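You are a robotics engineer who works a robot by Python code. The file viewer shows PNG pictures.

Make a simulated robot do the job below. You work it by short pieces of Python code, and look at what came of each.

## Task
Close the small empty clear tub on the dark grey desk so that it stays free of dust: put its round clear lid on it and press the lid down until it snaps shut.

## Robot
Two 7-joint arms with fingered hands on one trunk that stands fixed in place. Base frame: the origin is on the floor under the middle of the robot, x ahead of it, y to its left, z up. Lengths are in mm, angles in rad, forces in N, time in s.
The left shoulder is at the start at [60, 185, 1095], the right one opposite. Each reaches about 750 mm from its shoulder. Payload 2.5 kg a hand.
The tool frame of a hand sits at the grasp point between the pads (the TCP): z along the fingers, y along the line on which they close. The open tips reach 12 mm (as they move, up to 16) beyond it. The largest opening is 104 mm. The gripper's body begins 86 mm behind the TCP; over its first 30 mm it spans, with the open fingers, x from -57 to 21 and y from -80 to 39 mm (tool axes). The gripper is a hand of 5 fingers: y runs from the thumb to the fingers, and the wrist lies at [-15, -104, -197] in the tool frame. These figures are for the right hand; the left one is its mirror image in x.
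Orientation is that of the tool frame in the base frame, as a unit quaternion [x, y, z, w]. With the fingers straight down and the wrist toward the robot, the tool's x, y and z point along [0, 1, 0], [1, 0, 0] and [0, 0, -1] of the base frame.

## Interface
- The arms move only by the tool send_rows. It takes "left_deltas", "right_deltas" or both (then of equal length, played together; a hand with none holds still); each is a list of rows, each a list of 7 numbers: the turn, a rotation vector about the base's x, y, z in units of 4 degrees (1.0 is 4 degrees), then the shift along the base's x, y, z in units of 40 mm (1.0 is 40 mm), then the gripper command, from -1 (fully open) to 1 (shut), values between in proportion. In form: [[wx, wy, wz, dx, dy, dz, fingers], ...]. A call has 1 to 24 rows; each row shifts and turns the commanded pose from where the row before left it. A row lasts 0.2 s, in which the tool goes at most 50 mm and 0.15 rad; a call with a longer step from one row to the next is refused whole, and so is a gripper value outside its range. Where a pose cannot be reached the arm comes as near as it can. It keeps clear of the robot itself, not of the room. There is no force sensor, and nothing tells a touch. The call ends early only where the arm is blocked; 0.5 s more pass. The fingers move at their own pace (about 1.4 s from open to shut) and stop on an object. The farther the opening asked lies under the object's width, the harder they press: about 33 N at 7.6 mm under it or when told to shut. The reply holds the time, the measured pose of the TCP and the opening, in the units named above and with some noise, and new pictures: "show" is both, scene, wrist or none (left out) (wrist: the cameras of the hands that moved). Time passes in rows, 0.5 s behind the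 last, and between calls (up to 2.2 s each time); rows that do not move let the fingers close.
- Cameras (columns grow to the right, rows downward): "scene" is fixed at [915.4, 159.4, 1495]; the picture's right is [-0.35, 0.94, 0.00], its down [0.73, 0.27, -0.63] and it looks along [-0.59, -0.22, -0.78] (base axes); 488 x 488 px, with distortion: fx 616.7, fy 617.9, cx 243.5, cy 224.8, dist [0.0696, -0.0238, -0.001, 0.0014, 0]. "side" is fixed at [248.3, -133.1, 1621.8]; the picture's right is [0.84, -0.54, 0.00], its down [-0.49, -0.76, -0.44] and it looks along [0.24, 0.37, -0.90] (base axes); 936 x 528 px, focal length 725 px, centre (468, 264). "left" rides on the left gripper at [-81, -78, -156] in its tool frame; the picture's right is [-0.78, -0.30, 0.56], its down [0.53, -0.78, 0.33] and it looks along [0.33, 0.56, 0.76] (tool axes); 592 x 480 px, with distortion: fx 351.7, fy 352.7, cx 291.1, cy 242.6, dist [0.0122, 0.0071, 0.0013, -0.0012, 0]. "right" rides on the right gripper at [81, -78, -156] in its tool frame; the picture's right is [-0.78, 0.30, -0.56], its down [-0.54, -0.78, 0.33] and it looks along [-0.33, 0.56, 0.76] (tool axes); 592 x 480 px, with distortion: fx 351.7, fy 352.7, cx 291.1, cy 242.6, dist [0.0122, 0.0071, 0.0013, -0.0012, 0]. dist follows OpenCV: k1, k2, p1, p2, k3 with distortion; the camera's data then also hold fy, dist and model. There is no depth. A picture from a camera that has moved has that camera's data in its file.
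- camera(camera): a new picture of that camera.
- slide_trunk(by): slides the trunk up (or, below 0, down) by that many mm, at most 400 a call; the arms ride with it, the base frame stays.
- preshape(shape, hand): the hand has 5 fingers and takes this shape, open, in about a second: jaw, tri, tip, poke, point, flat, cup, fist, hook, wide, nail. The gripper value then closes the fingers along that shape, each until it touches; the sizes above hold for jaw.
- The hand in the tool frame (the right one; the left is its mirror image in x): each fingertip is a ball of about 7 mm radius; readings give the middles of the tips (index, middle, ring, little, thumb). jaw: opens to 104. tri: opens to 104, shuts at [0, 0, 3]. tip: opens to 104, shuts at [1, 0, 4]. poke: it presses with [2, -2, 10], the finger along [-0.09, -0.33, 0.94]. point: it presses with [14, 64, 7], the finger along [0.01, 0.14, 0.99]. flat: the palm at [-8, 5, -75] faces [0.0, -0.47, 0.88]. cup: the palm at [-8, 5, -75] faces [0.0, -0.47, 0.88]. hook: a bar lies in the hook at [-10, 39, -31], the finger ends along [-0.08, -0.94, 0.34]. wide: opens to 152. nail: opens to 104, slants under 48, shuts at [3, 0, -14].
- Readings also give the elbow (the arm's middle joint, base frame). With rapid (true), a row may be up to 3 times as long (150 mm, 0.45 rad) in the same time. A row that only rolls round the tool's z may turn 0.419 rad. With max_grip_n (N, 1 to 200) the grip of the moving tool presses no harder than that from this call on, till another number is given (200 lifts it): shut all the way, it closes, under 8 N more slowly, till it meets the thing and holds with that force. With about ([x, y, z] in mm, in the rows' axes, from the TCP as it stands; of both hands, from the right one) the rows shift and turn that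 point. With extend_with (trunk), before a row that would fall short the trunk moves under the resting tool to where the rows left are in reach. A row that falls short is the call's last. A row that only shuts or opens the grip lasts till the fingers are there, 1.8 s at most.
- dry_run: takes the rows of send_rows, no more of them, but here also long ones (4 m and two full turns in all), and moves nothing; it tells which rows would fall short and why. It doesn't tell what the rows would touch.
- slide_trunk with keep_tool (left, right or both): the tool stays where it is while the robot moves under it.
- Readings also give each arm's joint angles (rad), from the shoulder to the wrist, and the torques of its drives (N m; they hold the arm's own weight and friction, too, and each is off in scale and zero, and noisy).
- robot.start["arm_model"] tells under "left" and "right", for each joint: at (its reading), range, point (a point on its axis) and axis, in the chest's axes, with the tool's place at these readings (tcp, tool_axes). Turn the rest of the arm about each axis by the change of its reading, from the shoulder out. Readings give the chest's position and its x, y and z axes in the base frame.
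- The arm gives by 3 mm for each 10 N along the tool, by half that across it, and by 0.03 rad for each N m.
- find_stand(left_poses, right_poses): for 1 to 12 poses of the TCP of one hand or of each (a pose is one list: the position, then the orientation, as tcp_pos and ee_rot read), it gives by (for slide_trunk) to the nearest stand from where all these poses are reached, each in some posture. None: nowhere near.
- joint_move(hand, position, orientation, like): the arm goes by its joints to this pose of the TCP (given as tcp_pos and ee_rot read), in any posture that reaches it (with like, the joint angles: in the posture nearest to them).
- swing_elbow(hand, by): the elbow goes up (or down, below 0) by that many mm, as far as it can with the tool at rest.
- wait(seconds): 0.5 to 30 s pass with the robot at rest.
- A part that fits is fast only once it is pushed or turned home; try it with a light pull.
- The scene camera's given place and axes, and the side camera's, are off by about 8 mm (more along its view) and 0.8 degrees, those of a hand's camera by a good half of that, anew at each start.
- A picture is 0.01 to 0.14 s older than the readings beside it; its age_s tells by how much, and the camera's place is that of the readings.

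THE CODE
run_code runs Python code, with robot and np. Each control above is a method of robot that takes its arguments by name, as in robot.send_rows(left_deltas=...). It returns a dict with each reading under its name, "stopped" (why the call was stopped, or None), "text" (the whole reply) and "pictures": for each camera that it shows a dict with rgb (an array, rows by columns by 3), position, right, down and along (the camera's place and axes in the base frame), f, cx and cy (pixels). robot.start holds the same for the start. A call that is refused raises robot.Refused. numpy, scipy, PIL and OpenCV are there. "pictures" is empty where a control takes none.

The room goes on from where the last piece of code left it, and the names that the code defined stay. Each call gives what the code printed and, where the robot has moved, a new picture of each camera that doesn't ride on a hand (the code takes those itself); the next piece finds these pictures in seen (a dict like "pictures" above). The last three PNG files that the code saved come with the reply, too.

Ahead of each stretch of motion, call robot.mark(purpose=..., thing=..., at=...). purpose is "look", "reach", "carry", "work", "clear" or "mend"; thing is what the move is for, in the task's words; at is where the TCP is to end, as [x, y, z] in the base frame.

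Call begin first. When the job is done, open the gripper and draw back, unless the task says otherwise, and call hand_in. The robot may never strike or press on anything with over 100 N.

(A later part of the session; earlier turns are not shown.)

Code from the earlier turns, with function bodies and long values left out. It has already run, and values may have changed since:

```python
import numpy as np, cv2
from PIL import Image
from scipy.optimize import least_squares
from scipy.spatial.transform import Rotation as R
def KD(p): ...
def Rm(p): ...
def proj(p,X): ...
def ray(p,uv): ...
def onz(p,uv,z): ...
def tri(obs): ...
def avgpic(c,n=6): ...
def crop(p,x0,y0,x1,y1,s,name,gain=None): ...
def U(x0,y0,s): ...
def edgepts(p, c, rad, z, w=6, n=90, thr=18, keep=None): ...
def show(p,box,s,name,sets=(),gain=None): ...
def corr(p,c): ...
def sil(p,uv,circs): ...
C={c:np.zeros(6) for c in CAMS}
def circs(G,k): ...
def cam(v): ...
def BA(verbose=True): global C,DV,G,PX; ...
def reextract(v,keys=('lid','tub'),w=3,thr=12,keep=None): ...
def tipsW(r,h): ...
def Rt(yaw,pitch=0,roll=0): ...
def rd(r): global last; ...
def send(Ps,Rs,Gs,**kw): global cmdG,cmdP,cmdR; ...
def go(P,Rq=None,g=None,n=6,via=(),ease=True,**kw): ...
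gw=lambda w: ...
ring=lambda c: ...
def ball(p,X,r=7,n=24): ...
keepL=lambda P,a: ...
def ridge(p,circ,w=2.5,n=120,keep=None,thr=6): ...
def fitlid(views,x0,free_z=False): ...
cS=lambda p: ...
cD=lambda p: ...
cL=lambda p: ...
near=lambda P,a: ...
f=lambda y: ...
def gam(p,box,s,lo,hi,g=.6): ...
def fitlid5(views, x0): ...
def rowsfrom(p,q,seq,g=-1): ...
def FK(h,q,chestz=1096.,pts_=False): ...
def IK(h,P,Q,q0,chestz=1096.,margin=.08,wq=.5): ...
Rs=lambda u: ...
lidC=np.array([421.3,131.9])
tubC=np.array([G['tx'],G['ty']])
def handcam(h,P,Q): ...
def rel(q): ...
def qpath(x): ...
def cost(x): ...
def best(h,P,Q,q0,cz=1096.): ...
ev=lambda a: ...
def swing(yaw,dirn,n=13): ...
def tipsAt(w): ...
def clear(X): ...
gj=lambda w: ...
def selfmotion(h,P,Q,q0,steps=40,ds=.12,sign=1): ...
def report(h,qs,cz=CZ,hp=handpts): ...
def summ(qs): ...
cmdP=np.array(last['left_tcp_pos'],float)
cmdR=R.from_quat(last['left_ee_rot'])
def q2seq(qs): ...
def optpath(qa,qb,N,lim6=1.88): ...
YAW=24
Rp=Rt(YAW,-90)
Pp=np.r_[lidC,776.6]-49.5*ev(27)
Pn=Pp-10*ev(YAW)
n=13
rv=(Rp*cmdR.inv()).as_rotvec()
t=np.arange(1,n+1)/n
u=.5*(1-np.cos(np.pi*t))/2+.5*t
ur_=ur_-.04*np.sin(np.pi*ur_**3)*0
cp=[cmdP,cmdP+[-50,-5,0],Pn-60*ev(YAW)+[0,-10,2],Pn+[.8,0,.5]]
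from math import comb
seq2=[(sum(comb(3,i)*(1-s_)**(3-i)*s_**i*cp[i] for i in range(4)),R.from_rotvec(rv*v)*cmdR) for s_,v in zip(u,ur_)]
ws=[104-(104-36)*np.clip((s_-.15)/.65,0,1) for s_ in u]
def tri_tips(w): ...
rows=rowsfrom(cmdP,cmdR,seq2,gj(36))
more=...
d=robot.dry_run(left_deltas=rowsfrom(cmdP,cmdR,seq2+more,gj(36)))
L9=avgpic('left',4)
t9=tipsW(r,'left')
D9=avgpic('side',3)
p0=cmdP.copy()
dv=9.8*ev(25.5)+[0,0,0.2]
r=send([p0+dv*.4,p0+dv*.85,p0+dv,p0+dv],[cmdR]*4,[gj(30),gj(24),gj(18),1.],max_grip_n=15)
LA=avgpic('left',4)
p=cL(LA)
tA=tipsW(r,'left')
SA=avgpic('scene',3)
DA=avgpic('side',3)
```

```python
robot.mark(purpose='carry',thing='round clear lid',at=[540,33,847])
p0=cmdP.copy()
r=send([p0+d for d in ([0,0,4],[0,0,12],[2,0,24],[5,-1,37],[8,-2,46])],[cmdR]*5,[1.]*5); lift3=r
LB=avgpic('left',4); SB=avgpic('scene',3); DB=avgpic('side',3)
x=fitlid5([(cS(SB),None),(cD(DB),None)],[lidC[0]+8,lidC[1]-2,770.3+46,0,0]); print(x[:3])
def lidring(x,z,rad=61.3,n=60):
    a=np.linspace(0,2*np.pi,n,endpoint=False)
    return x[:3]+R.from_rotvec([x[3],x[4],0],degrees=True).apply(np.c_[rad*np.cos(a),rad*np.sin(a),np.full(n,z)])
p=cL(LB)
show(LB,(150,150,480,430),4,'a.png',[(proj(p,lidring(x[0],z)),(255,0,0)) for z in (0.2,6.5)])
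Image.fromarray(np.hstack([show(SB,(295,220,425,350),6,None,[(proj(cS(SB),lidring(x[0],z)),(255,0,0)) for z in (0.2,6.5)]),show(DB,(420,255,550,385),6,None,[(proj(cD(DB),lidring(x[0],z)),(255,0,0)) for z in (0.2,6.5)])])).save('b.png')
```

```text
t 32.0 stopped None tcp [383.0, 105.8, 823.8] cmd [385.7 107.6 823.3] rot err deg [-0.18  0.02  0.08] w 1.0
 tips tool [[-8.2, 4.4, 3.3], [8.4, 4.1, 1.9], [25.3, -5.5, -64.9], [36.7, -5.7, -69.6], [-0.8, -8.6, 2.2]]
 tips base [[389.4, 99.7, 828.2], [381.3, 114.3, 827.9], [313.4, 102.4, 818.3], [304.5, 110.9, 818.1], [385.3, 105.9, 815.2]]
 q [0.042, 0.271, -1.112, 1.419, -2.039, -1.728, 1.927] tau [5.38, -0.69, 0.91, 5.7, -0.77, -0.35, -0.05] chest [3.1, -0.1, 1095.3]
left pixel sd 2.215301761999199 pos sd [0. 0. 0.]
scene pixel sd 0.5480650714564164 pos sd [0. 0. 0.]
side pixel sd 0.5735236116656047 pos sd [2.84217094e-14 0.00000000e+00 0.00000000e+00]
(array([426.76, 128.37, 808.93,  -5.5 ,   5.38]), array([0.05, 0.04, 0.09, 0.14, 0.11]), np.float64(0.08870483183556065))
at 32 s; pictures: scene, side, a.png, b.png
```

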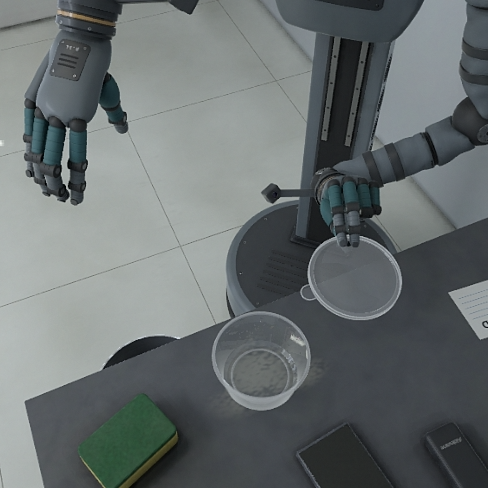

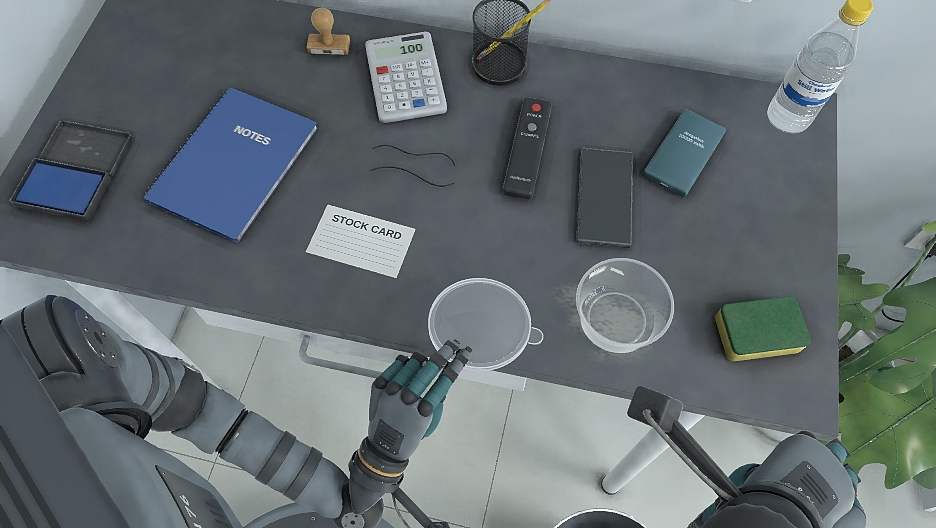

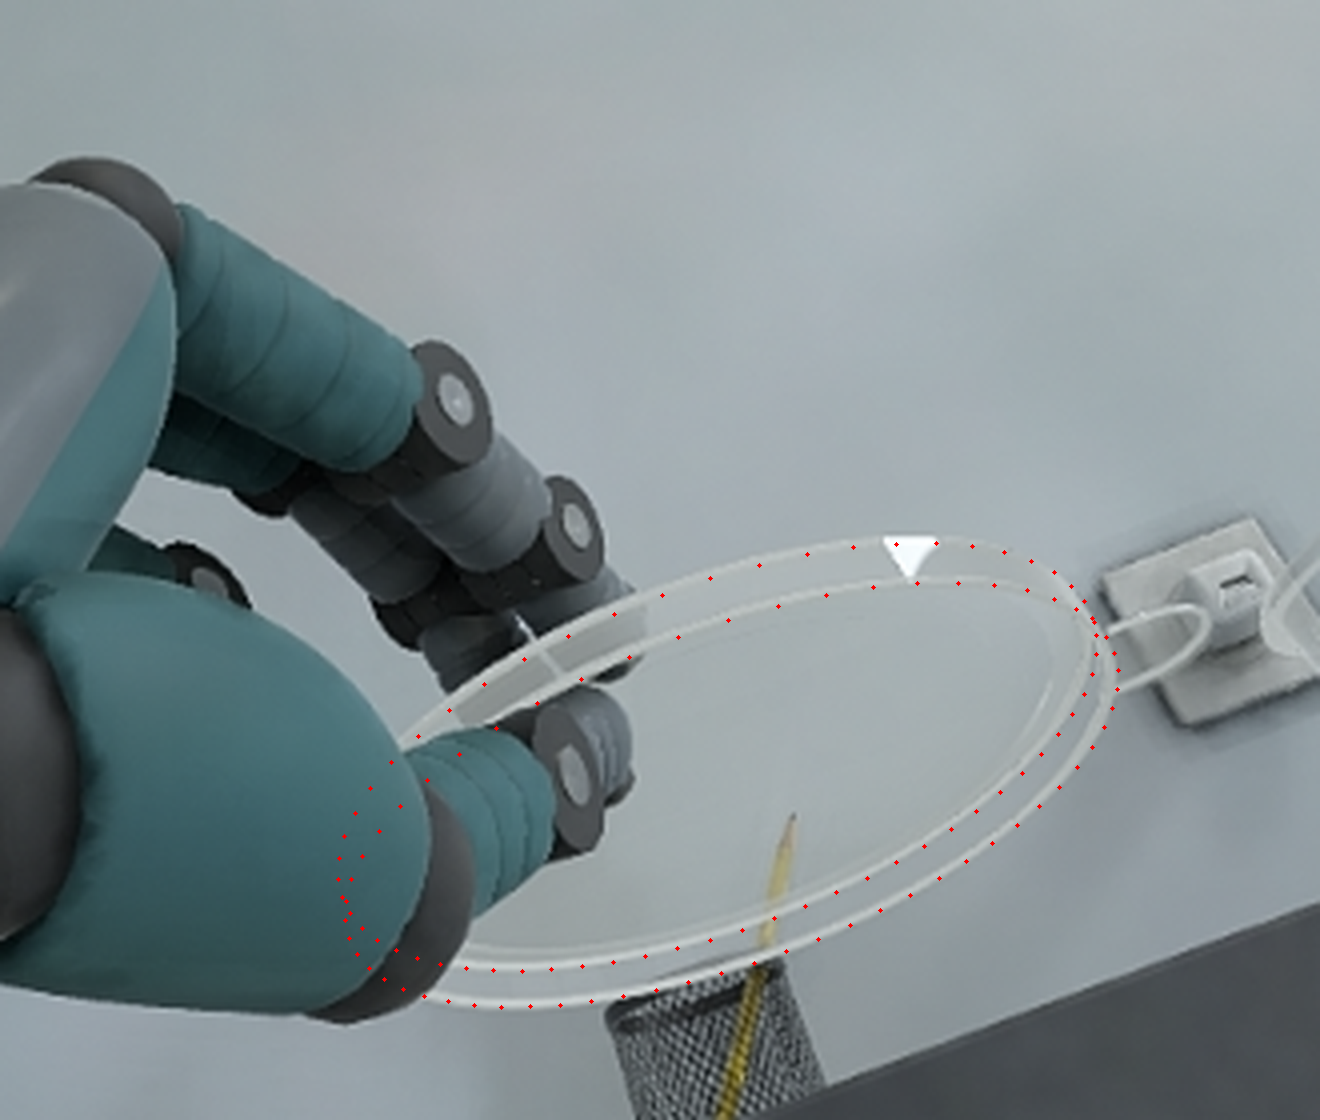

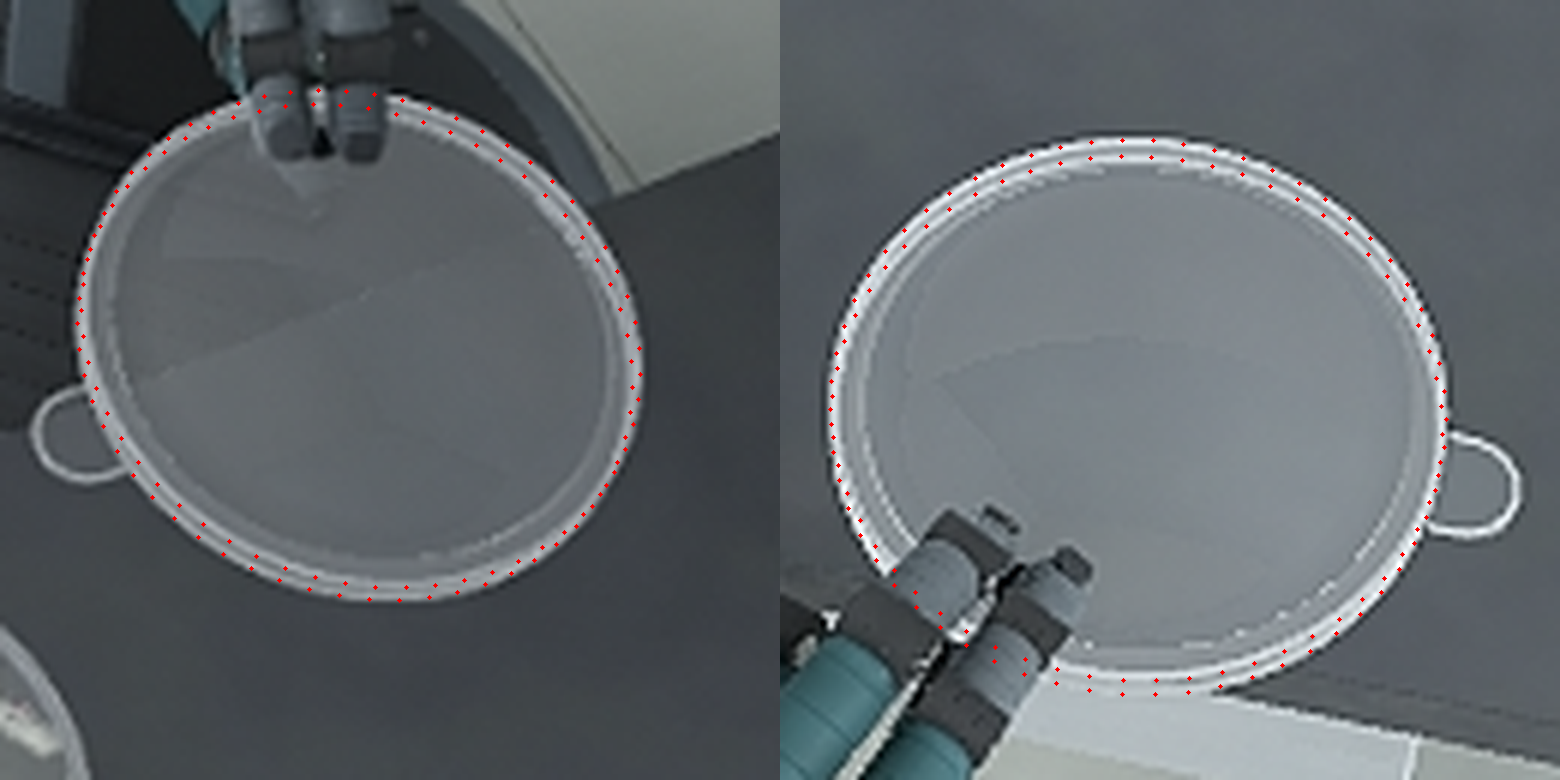

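```python
xl=x[0]; RL=R.from_rotvec([xl[3],xl[4],0],degrees=True)
# lid in the commanded tool frame
lid_t=cmdR.inv().apply(xl[:3]-cmdP); lid_R=cmdR.inv()*RL; print('lid in tool',lid_t)
def hand_for(origin,theta,yaw=YAW):
    Rdes=R.from_rotvec(ev(yaw+90)*theta,degrees=True)*R.from_euler('z',yaw-YAW,degrees=True)
    Q=Rdes*lid_R.inv(); return np.array(origin)-Q.apply(lid_t),Q
TH=14.; O=np.r_[tubC,835.5]
Ph,Qh=hand_for(O+4*ev(YAW)+[0,0,14],TH); Pf,Qf=hand_for(O+.5*ev(YAW),TH); print(Ph,Pf,Qf.as_matrix().round(2))
n=11; t=np.arange(1,n+1)/n; u=.7*(1-np.cos(np.pi*t))/2+.3*t; rv=(Qh*cmdR.inv()).as_rotvec()
cp=[cmdP,cmdP+[12,-5,75],Ph+[-60,28,22],Ph]
seq3=[(sum(comb(3,i)*(1-s_)**(3-i)*s_**i*cp[i] for i in range(4)),R.from_rotvec(rv*s_**1.5)*cmdR) for s_ in u]
aa=np.linspace(0,2*np.pi,72); rim=np.c_[tubC[0]+57*np.cos(aa),tubC[1]+57*np.sin(aa),0*aa+827.3]
lidpts=np.vstack([np.c_[61.3*np.cos(aa),61.3*np.sin(aa),0*aa-.6],[[54,-56,0]]])
thumbax=np.array([[0,-8.5-k*.588,2.5-k*.81] for k in range(0,60,3)])
from scipy.spatial.distance import cdist
for P,Q in seq3+[(Pf,Qf)]:
    X=P+Q.apply(lid_t+lid_R.apply(lidpts)); print(np.round(P),'lid-rim',cdist(X,rim).min().round(1),'low',X[:,2].min().round(),'thumb-rim',(cdist(P+Q.apply(thumbax),rim).min()-8).round(1),'body z',(P+Q.apply([0,-80,-86]))[2].round())
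d=robot.dry_run(left_deltas=rowsfrom(cmdP,cmdR,seq3+[(Pf,Qf),(Pf-30*ev(YAW)+[0,0,-10],Qf),(Pf-90*ev(YAW)+[0,0,-5],Qf)],1.)); print(d['text'])
```

```text
lid in tool [  2.29487158 -14.37        45.96197129]
[549.50872149  34.33841299 869.12131929] [546.31131239  32.91483474 855.12131929] [[-0.4   0.13  0.91]
 [ 0.92  0.    0.4 ]
 [ 0.05  0.99 -0.12]]
[388. 107. 832.] lid-rim 47.8 low 809.0 thumb-rim 137.6 body z 752.0
[392. 105. 845.] lid-rim 42.0 low 822.0 thumb-rim 132.7 body z 766.0
[402. 101. 859.] lid-rim 36.1 low 835.0 thumb-rim 124.3 body z 780.0
[417.  94. 872.] lid-rim 32.6 low 847.0 thumb-rim 111.4 body z 794.0
[438.  85. 880.] lid-rim 30.0 low 854.0 thumb-rim 93.9 body z 803.0
[462.  74. 884.] lid-rim 29.5 low 856.0 thumb-rim 73.6 body z 808.0
[487.  63. 883.] lid-rim 26.4 low 854.0 thumb-rim 53.8 body z 809.0
[510.  52. 880.] lid-rim 21.4 low 849.0 thumb-rim 37.9 body z 808.0
[529.  44. 876.] lid-rim 15.6 low 843.0 thumb-rim 25.4 body z 805.0
[542.  38. 872.] lid-rim 10.3 low 837.0 thumb-rim 16.9 body z 802.0
[550.  34. 869.] lid-rim 9.3 low 834.0 thumb-rim 12.1 body z 800.0
[546.  33. 855.] lid-rim 4.0 low 820.0 thumb-rim 1.8 body z 786.0
every row is in reach
left fingertips at the last pose, as now bent (base frame): [[469.0, -10.0, 854.0], [463.0, 4.0, 854.0], [393.0, -8.0, 854.0], [384.0, 1.0, 854.0], [464.0, -4.0, 842.0]]
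at 32 s; pictures: scene, side
```

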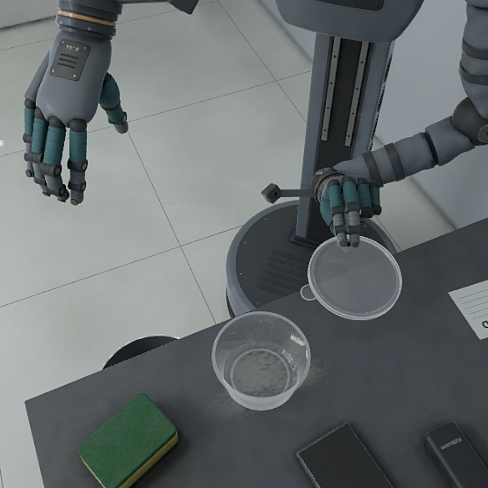

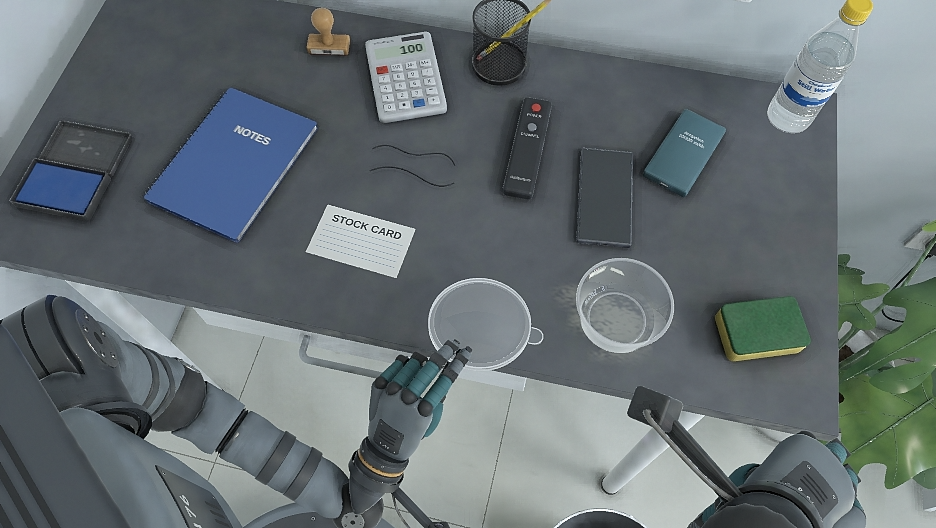

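```python
Ph=Ph+[0,0,7]; cp=[cmdP,cmdP+[12,-5,75],Ph+[-60,28,18],Ph]
seq3=[(sum(comb(3,i)*(1-s_)**(3-i)*s_**i*cp[i] for i in range(4)),R.from_rotvec(rv*s_**1.5)*cmdR) for s_ in u]
robot.mark(purpose='carry',thing='round clear lid',at=[float(round(v)) for v in Pf])
r=send([s_[0] for s_ in seq3],[s_[1] for s_ in seq3],[1.]*n); print([l for l in r['text'].split('\n') if 'reach' in l]); hov=r
LC=avgpic('left',4); SC=avgpic('scene',4); DC=avgpic('side',4); RC=avgpic('right',4)
def pred():
    return np.r_[cmdP+cmdR.apply(lid_t),tiltof(cmdR*lid_R)]
def tiltof(Q):
    nz=Q.apply([0,0,1]); ax=np.cross([0,0,1],nz); return (ax/np.linalg.norm(ax)*np.degrees(np.arccos(nz[2])))[:2]
xp=pred(); print('pred',xp)
tubring=ring((*tubC,826,58))
def ov(p,x,box,s,gain=None): return show(p,box,s,None,[(proj(p,lidring(x,z)),(255,0,0)) for z in (0.1,6.4)]+[(proj(p,tubring),(0,255,0))],gain=gain)
Image.fromarray(ov(cL(LC),xp,(170,200,520,480),4)).save('a.png')
Image.fromarray(np.hstack([ov(cS(SC),xp,(195,270,335,420),6),ov(cD(DC),xp,(560,230,700,380),6)])).save('b.png')
Image.fromarray(ov(corr(RC,C['right']),xp,(0,0,200,220),4)).save('c.png')
```

```text
t 35.5 stopped None tcp [547.0, 33.5, 876.1] cmd [549.5  34.3 876.1] rot err deg [-0.46  0.19  0.08] w 1.0
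 tips tool [[-8.2, 4.4, 3.3], [8.4, 4.1, 1.9], [25.3, -5.5, -64.9], [36.7, -5.7, -69.6], [-0.8, -8.6, 2.2]]
 tips base [[553.8, 27.4, 879.7], [545.9, 42.0, 880.3], [477.3, 30.6, 879.9], [468.4, 39.1, 880.8], [548.2, 33.6, 867.3]]
 q [0.445, -0.035, -1.002, 1.129, -1.782, -1.408, 1.801] tau [11.76, -3.31, 1.28, 6.24, -0.79, -0.28, -0.03] chest [4.6, -1.5, 1095.0]
[]
left pixel sd 7.887475851708366 pos sd [0. 0. 0.]
scene pixel sd 0.6154288353136187 pos sd [0. 0. 0.]
side pixel sd 0.6425560753475277 pos sd [0. 0. 0.]
right pixel sd 3.9464013029488973 pos sd [0. 0. 0.]
pred [588.49069503  54.82440109 856.5         -5.694313    12.78963641]
at 36 s; pictures: scene, side, a.png, b.png, c.png
```

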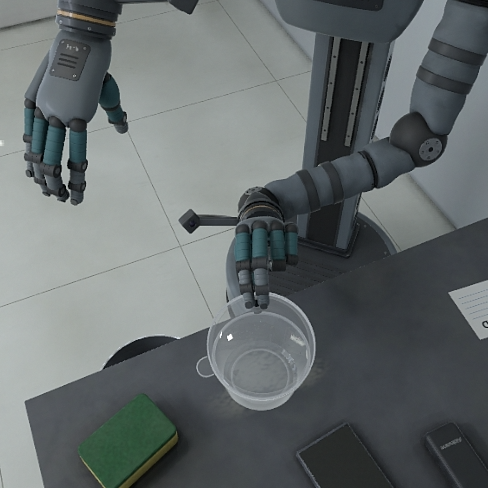

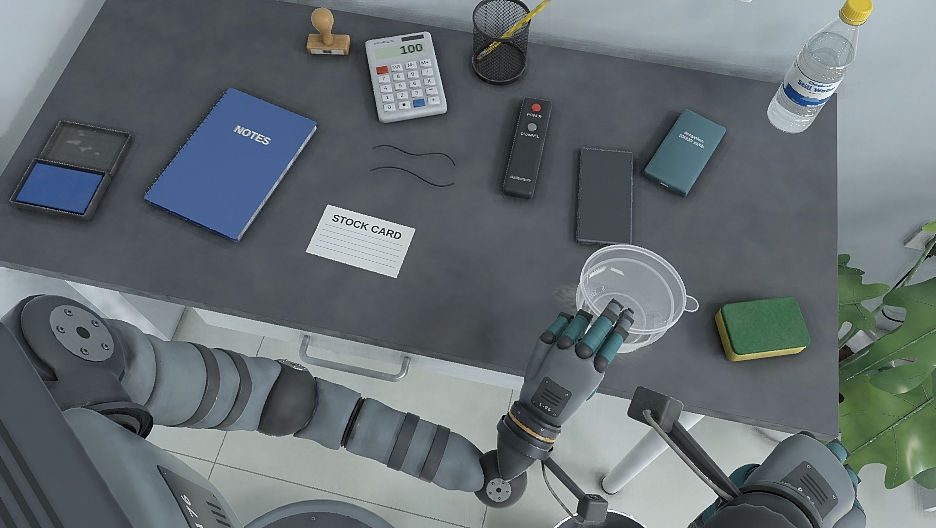

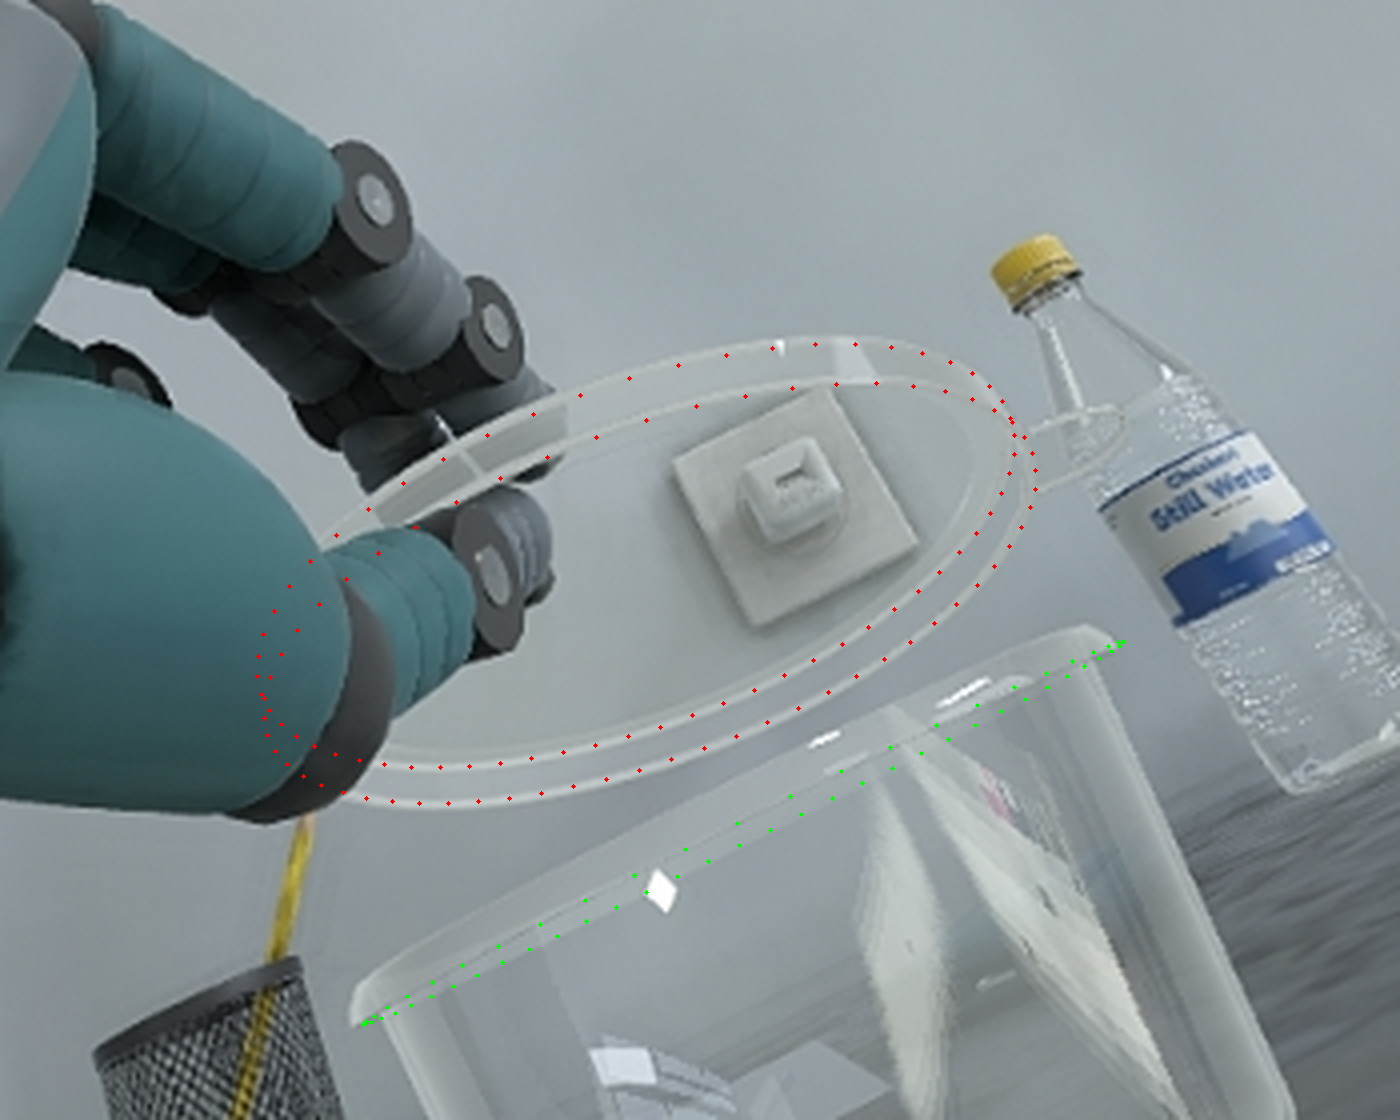

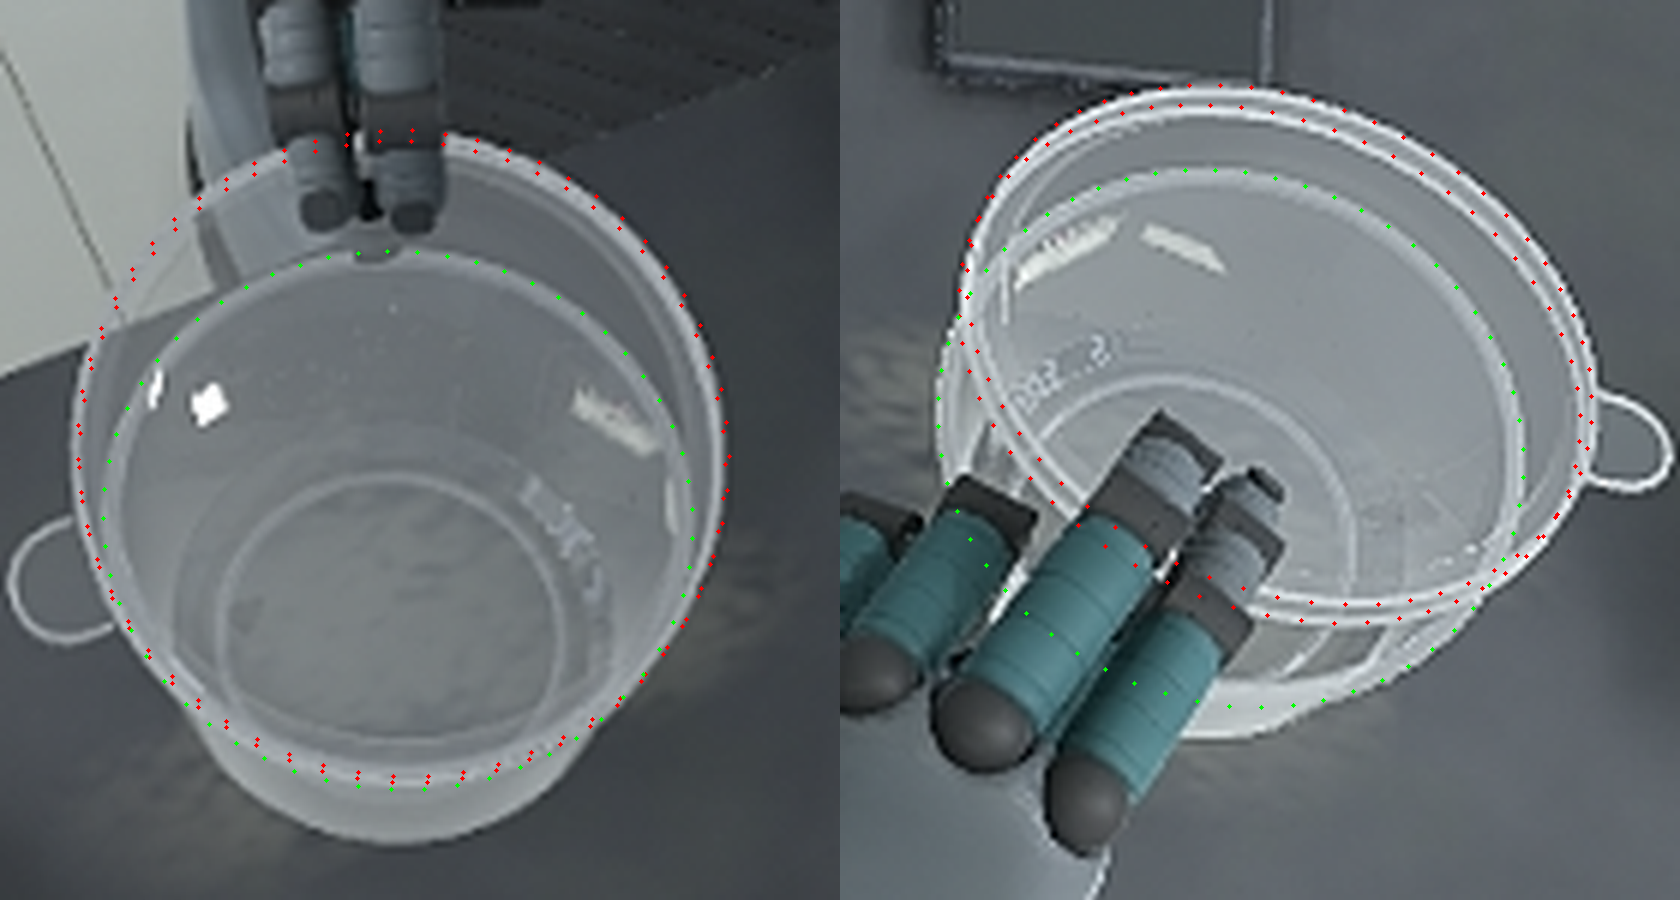

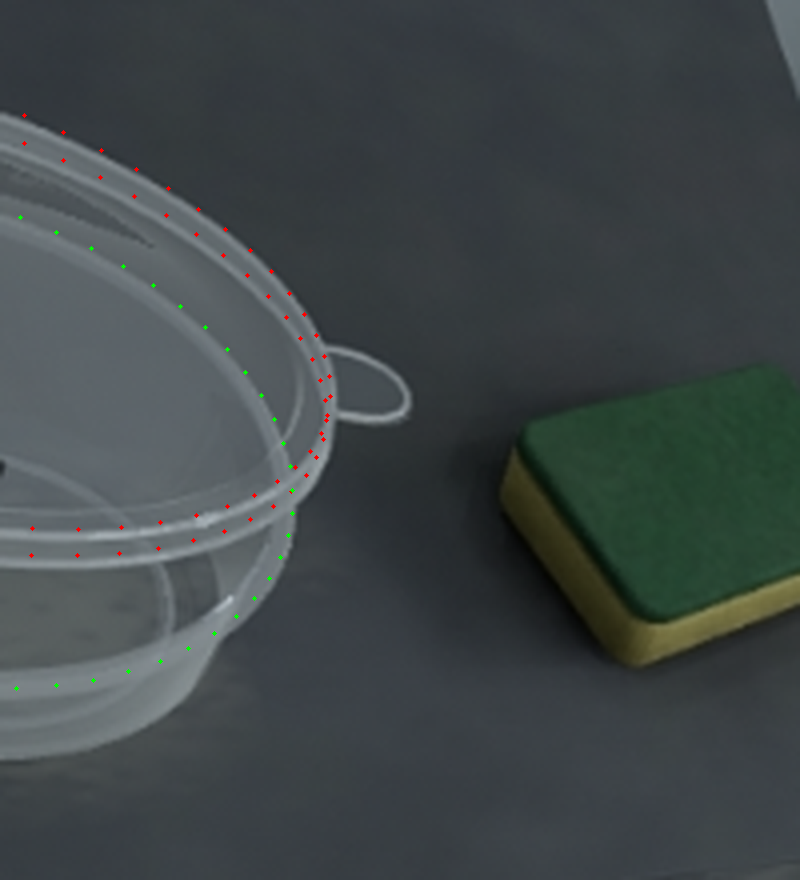

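```python
def lidframe(p,y):
    Q=R.from_rotvec([y[3],y[4],0],degrees=True); q=dict(p); q['position']=Q.inv().apply(p['position']-y[:3])
    for k in('right','down','along'): q[k]=Q.inv().apply(p[k])
    return q
def distto(p,uv,X):
    P=proj(p,X); d=cdist(uv,P); j=d.argmin(1); T=P[(j+1)%len(P)]-P[j-1]; T/=np.linalg.norm(T,axis=1)[:,None]; e=uv-P[j]
    return e[:,0]*T[:,1]-e[:,1]*T[:,0]
def ridgefit(views,x0,ws=(2.2,1.5,1.2),prior=None):
    x=np.array(x0,float)
    for w in ws:
        obs=[]
        for p,keep in views:
            A_,B_=proj(p,lidring(x,.1,60.8,120)),proj(p,lidring(x,6.4,60.7,120))
            for z,rad,O_ in((.1,60.8,B_),(6.4,60.7,A_)):
                e=ridge(p,lidring(x,z,rad,120),w=w,keep=keep,thr=5)
                if len(e):
                    Xo=lidring(x,6.5-z,60.75,360); e=e[np.abs(distto(p,e,Xo))>2.3]
                    if len(e): obs.append((p,z,rad,e))
        f=lambda y:np.concatenate([distto(p,e,lidring(y,z,rad,360)) for p,z,rad,e in obs])
        s=least_squares(f,x,loss='cauchy',f_scale=.4,diff_step=None); x=s.x
    return np.round(x,2),np.median(np.abs(s.fun)).round(2),[len(o[3]) for o in obs],obs
cR=lambda p:corr(p,C['right'])
xs=fitlid5([(cS(SC),lambda P,a:P[1]<380),(cD(DC),lambda P,a:P[0]>590 and P[1]<320)],xp+[-1,-.5,0,0,0]); print('S+D sil',xs[:3])
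print('D+R ridge',ridgefit([(cD(DC),None),(cR(RC),None)],xs[0])[:3])
xLc=ridgefit([(cL(LC),lambda P,a:P[0]>300 or P[1]>385)],xp); print('L ridge',xLc[:3])
print('L ridge B',ridgefit([(cL(LB),lambda P,a:P[0]>300 or P[1]>385)],xl)[:3],xl)
p=cL(LC)
Image.fromarray(np.hstack([gam(LC,(250,420,300,475),14,90,200,1),gam(LC,(410,345,460,400),14,90,200,1)])).save('a.png')
show(LC,(245,330,470,480),6,'b.png',[(proj(p,ring((*tubC,825.5,58))),(0,160,0)),(proj(p,ring((*tubC,829.5,55.5))),(255,0,0))],gain=(90,200))
```

```text
S+D sil (array([588.84,  53.8 , 855.94,  -5.94,  12.98]), array([0.07, 0.07, 0.11, 0.23, 0.15]), np.float64(0.11817883198175577))
D+R ridge (array([592.35,  55.55, 849.04,  -5.73,  12.17]), np.float64(0.1), [61, 66, 44, 42])
L ridge (array([588.1 ,  54.52, 856.79,  -6.26,  13.06]), np.float64(0.1), [67, 60])
L ridge B (array([426.43, 128.74, 809.87,  -5.69,   5.52]), np.float64(0.1), [73, 67]) [426.76 128.37 808.93  -5.5    5.38]
at 36 s; pictures: a.png, b.png
```

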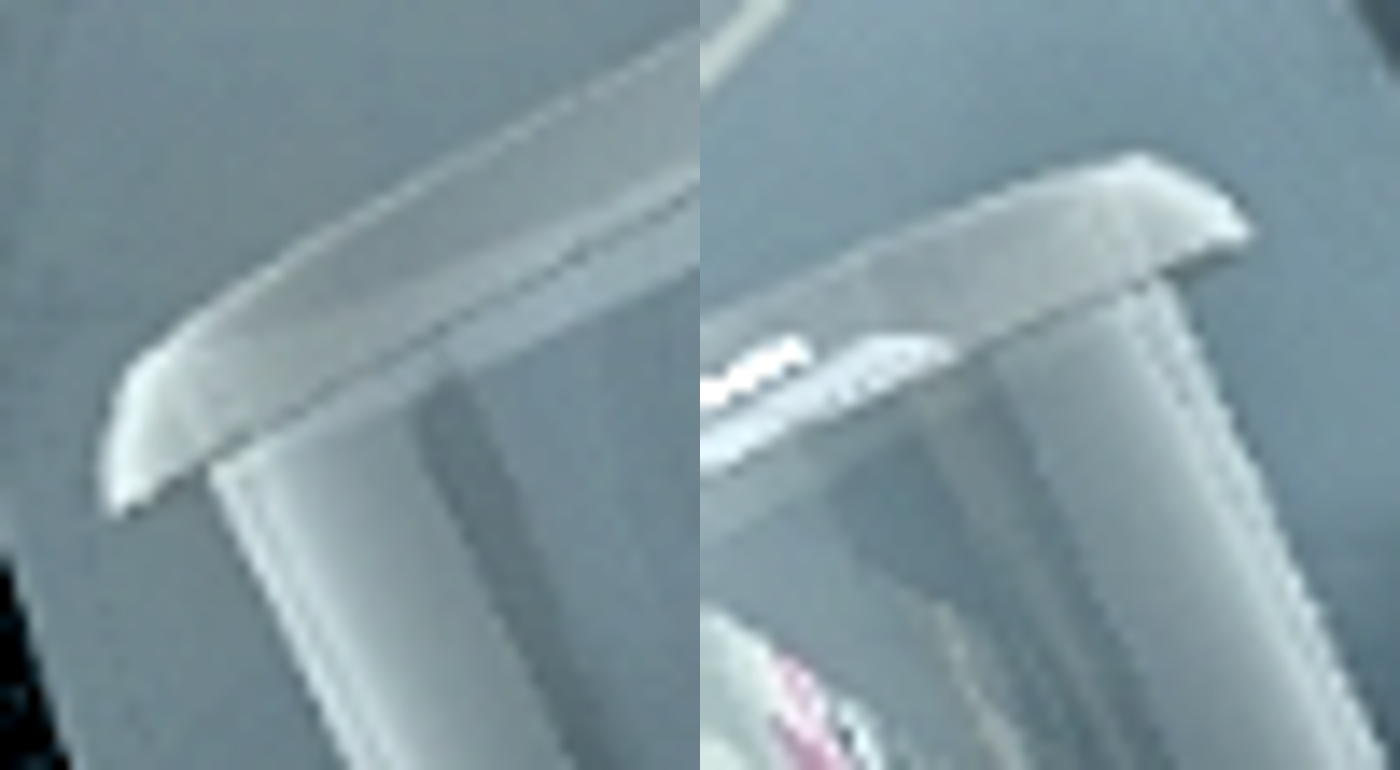

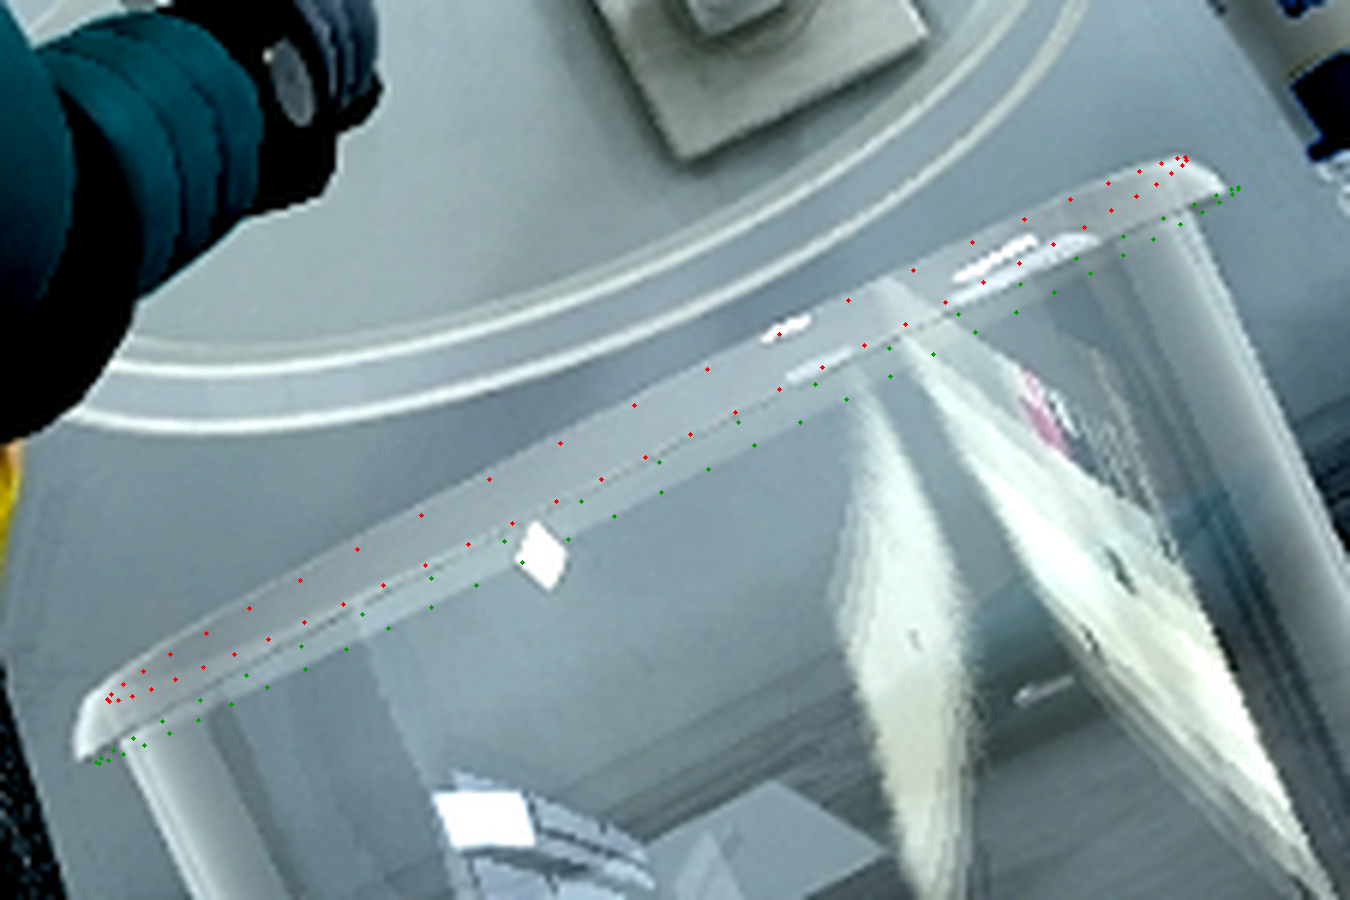

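```python
p0=cmdP.copy(); eF,eL_=ev(YAW),ev(YAW+90)
st_=[(0,.4,-3),(0,.9,-8),(-.2,1.1,-12.5),(-1.0,1.1,-16),(-2.0,1.1,-17.7),(-2.8,1.1,-18.2)]
r=send([p0+a*eF+b*eL_+[0,0,c] for a,b,c in st_],[cmdR]*6,[1.]*6); seat=r
LD=avgpic('left',4); SD=avgpic('scene',4); DD=avgpic('side',4)
xp=pred(); print('pred',xp)
xLd=ridgefit([(cL(LD),lambda P,a:P[0]>300 and P[1]<340)],xp); print('L ridge',xLd[:3])
xs=fitlid5([(cS(SD),lambda P,a:P[1]<380),(cD(DD),lambda P,a:P[0]>590 and P[1]<320)],xp); print('S+D sil',xs[:3])
show(LD,(230,260,470,440),6,'a.png',[(proj(cL(LD),ring((*tubC,826.1,58.3))),(0,160,0))],gain=(70,200))
Image.fromarray(np.hstack([show(SD,(195,285,335,425),6,None),show(DD,(560,235,700,375),6,None)])).save('b.png')
```

```text
t 37.1 stopped None tcp [544.8, 35.5, 857.6] cmd [546.5  34.2 857.9] rot err deg [-0.36  0.04  0.14] w 1.0
 tips tool [[-8.2, 4.4, 3.3], [8.4, 4.1, 1.9], [25.3, -5.5, -64.9], [36.7, -5.7, -69.6], [-0.8, -8.6, 2.2]]
 tips base [[551.6, 29.4, 861.2], [543.7, 44.0, 861.8], [475.1, 32.5, 861.2], [466.2, 41.0, 862.1], [546.0, 35.6, 848.8]]
 q [0.494, -0.023, -1.117, 1.044, -1.689, -1.501, 1.859] tau [10.9, -3.16, 1.35, 5.95, -0.82, -0.46, -0.04] chest [4.6, -1.5, 1094.8]
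left pixel sd 5.333477954713662 pos sd [0. 0. 0.]
scene pixel sd 0.6148605867766116 pos sd [0. 0. 0.]
side pixel sd 0.642502661602541 pos sd [0. 0. 0.]
pred [585.48535745  54.69043849 838.3         -5.694313    12.78963641]
L ridge (array([583.34,  53.37, 837.23,  -7.24,  12.37]), np.float64(0.15), [20, 20])
S+D sil (array([587.55,  54.63, 838.34,  -5.83,  13.14]), array([0.13, 0.08, 0.15, 0.24, 0.3 ]), np.float64(0.11594976363779355))
at 37 s; pictures: scene, side, a.png, b.png
```

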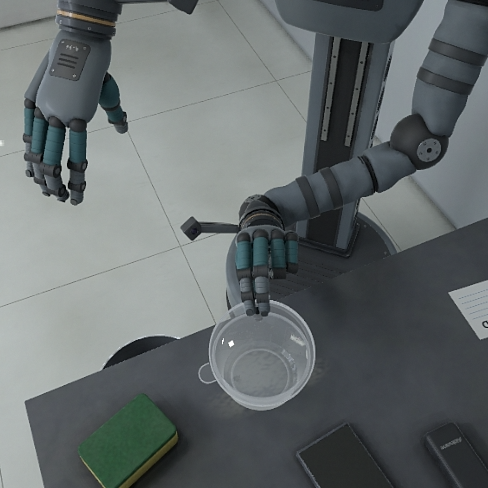

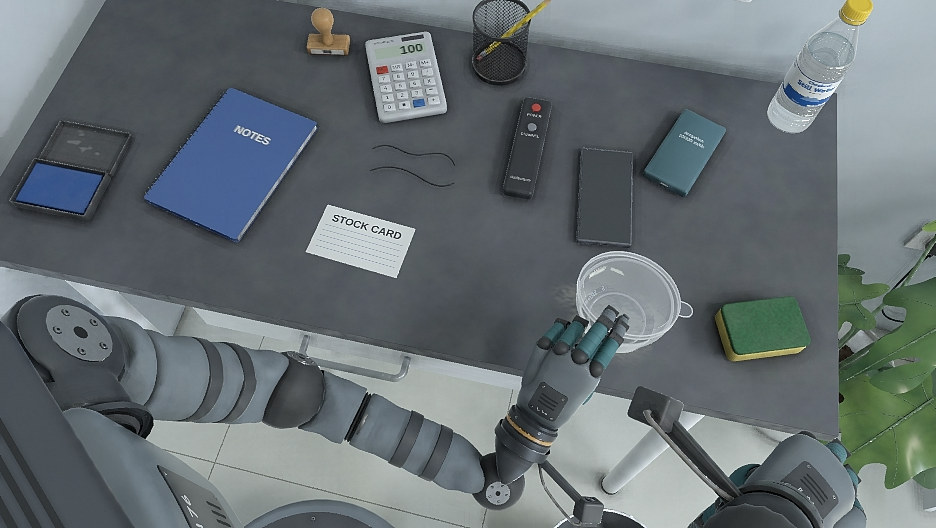

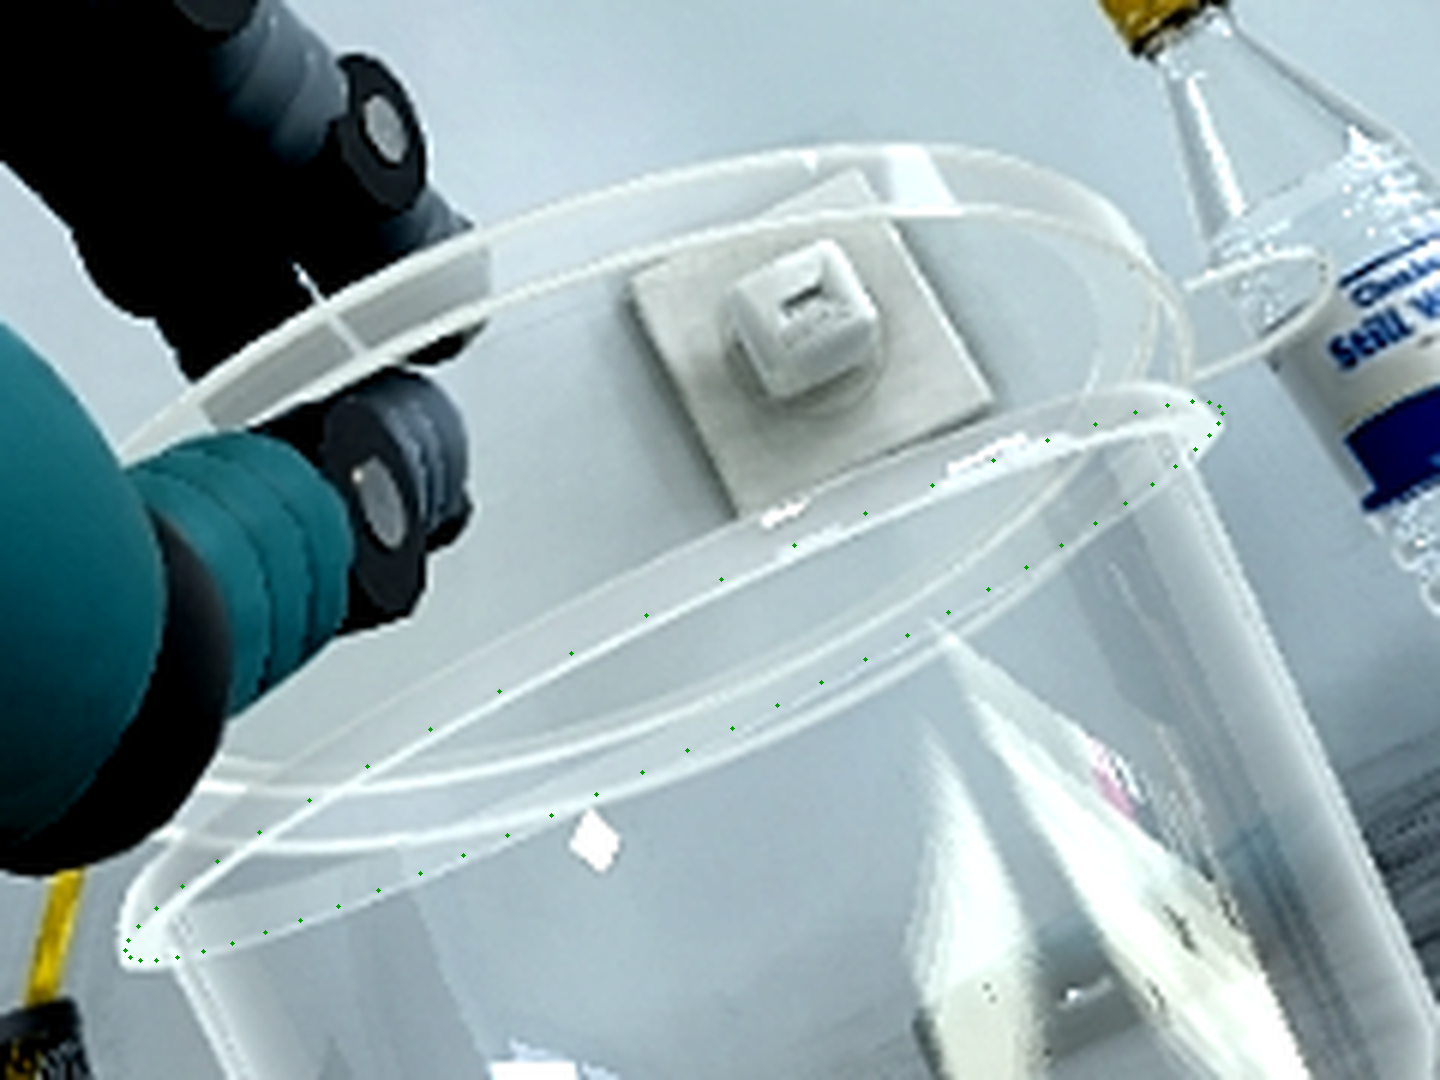

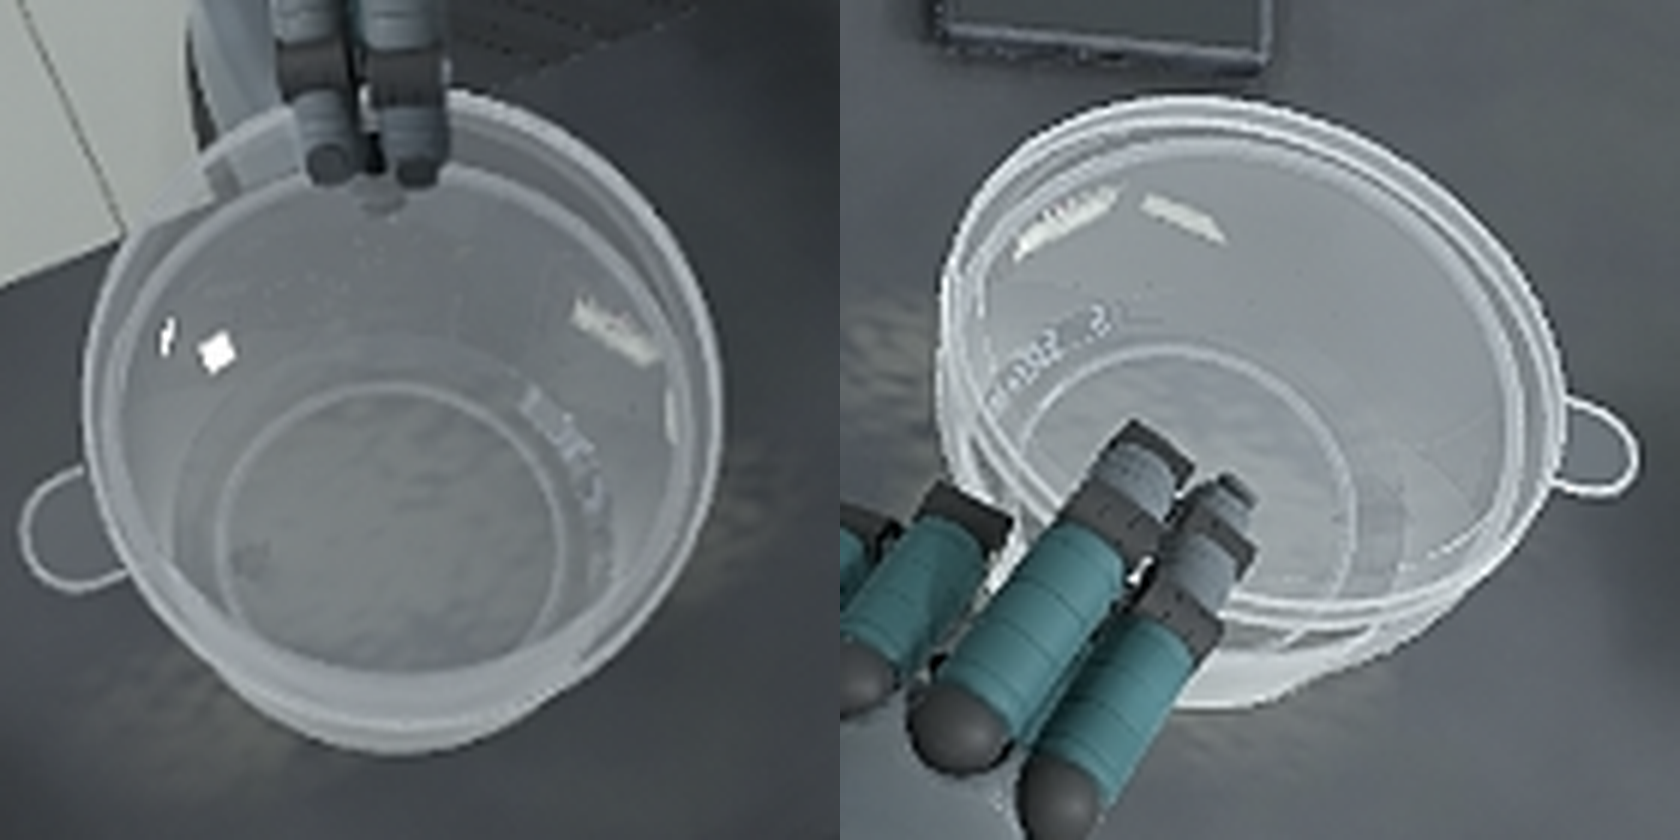

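```python
p0=cmdP.copy()
# (radial move outward, thumb height change, opening)
rel_=[(0,0.5,5),(0.5,0.3,10),(1.5,0,15),(3,-1,20),(6.5,-3,20),(11.5,-5.5,20),(16.5,-8,20),(20.5,-11,20),(24,-15.3,20),(27.5,-19.5,20),(33,-22,20),(42,-22,20),(52,-21,20)]
Ps=[p0-a*eF+[0,0,b+max(0,(w-1.5)/2)] for a,b,w in rel_]
robot.mark(purpose='clear',thing='round clear lid',at=[float(round(v)) for v in Ps[-1]])
r=send(Ps,[cmdR]*len(Ps),[gj(w) for a,b,w in rel_]); relr=r
LE=avgpic('left',4); SE=avgpic('scene',4); DE=avgpic('side',4); RE=avgpic('right',4)
show(LE,(230,200,500,420),5,'a.png',gain=(70,210))
Image.fromarray(np.hstack([show(SE,(195,285,335,425),6,None),show(DE,(560,235,700,375),6,None)])).save('b.png')
show(RE,(0,20,160,210),5,'c.png',gain=(20,170))
```

```text
t 40.2 stopped None tcp [497.1, 13.9, 845.3] cmd [499.   13.1 846.2] rot err deg [-0.44  0.08 -0.04] w 21.3
 tips tool [[-9.0, 17.2, 3.9], [7.9, 16.3, 4.3], [24.1, -7.1, -56.3], [36.2, -7.9, -62.1], [-0.1, -18.8, 2.1]]
 tips base [[506.5, 7.4, 861.5], [500.0, 23.0, 861.3], [435.5, 13.4, 846.2], [425.3, 22.2, 846.7], [496.6, 14.4, 826.4]]
 q [0.428, -0.026, -1.236, 1.112, -1.689, -1.627, 1.796] tau [9.65, -4.43, 1.11, 4.94, -0.86, -0.43, -0.01] chest [4.3, -1.5, 1095.5]
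left pixel sd 5.177403999465496 pos sd [0. 0. 0.]
scene pixel sd 0.6152804037162773 pos sd [0. 0. 0.]
side pixel sd 0.642010799971531 pos sd [0. 0. 0.]
right pixel sd 1.2542246891466322 pos sd [0. 0. 0.]
at 40 s; pictures: scene, side, a.png, b.png, c.png
```

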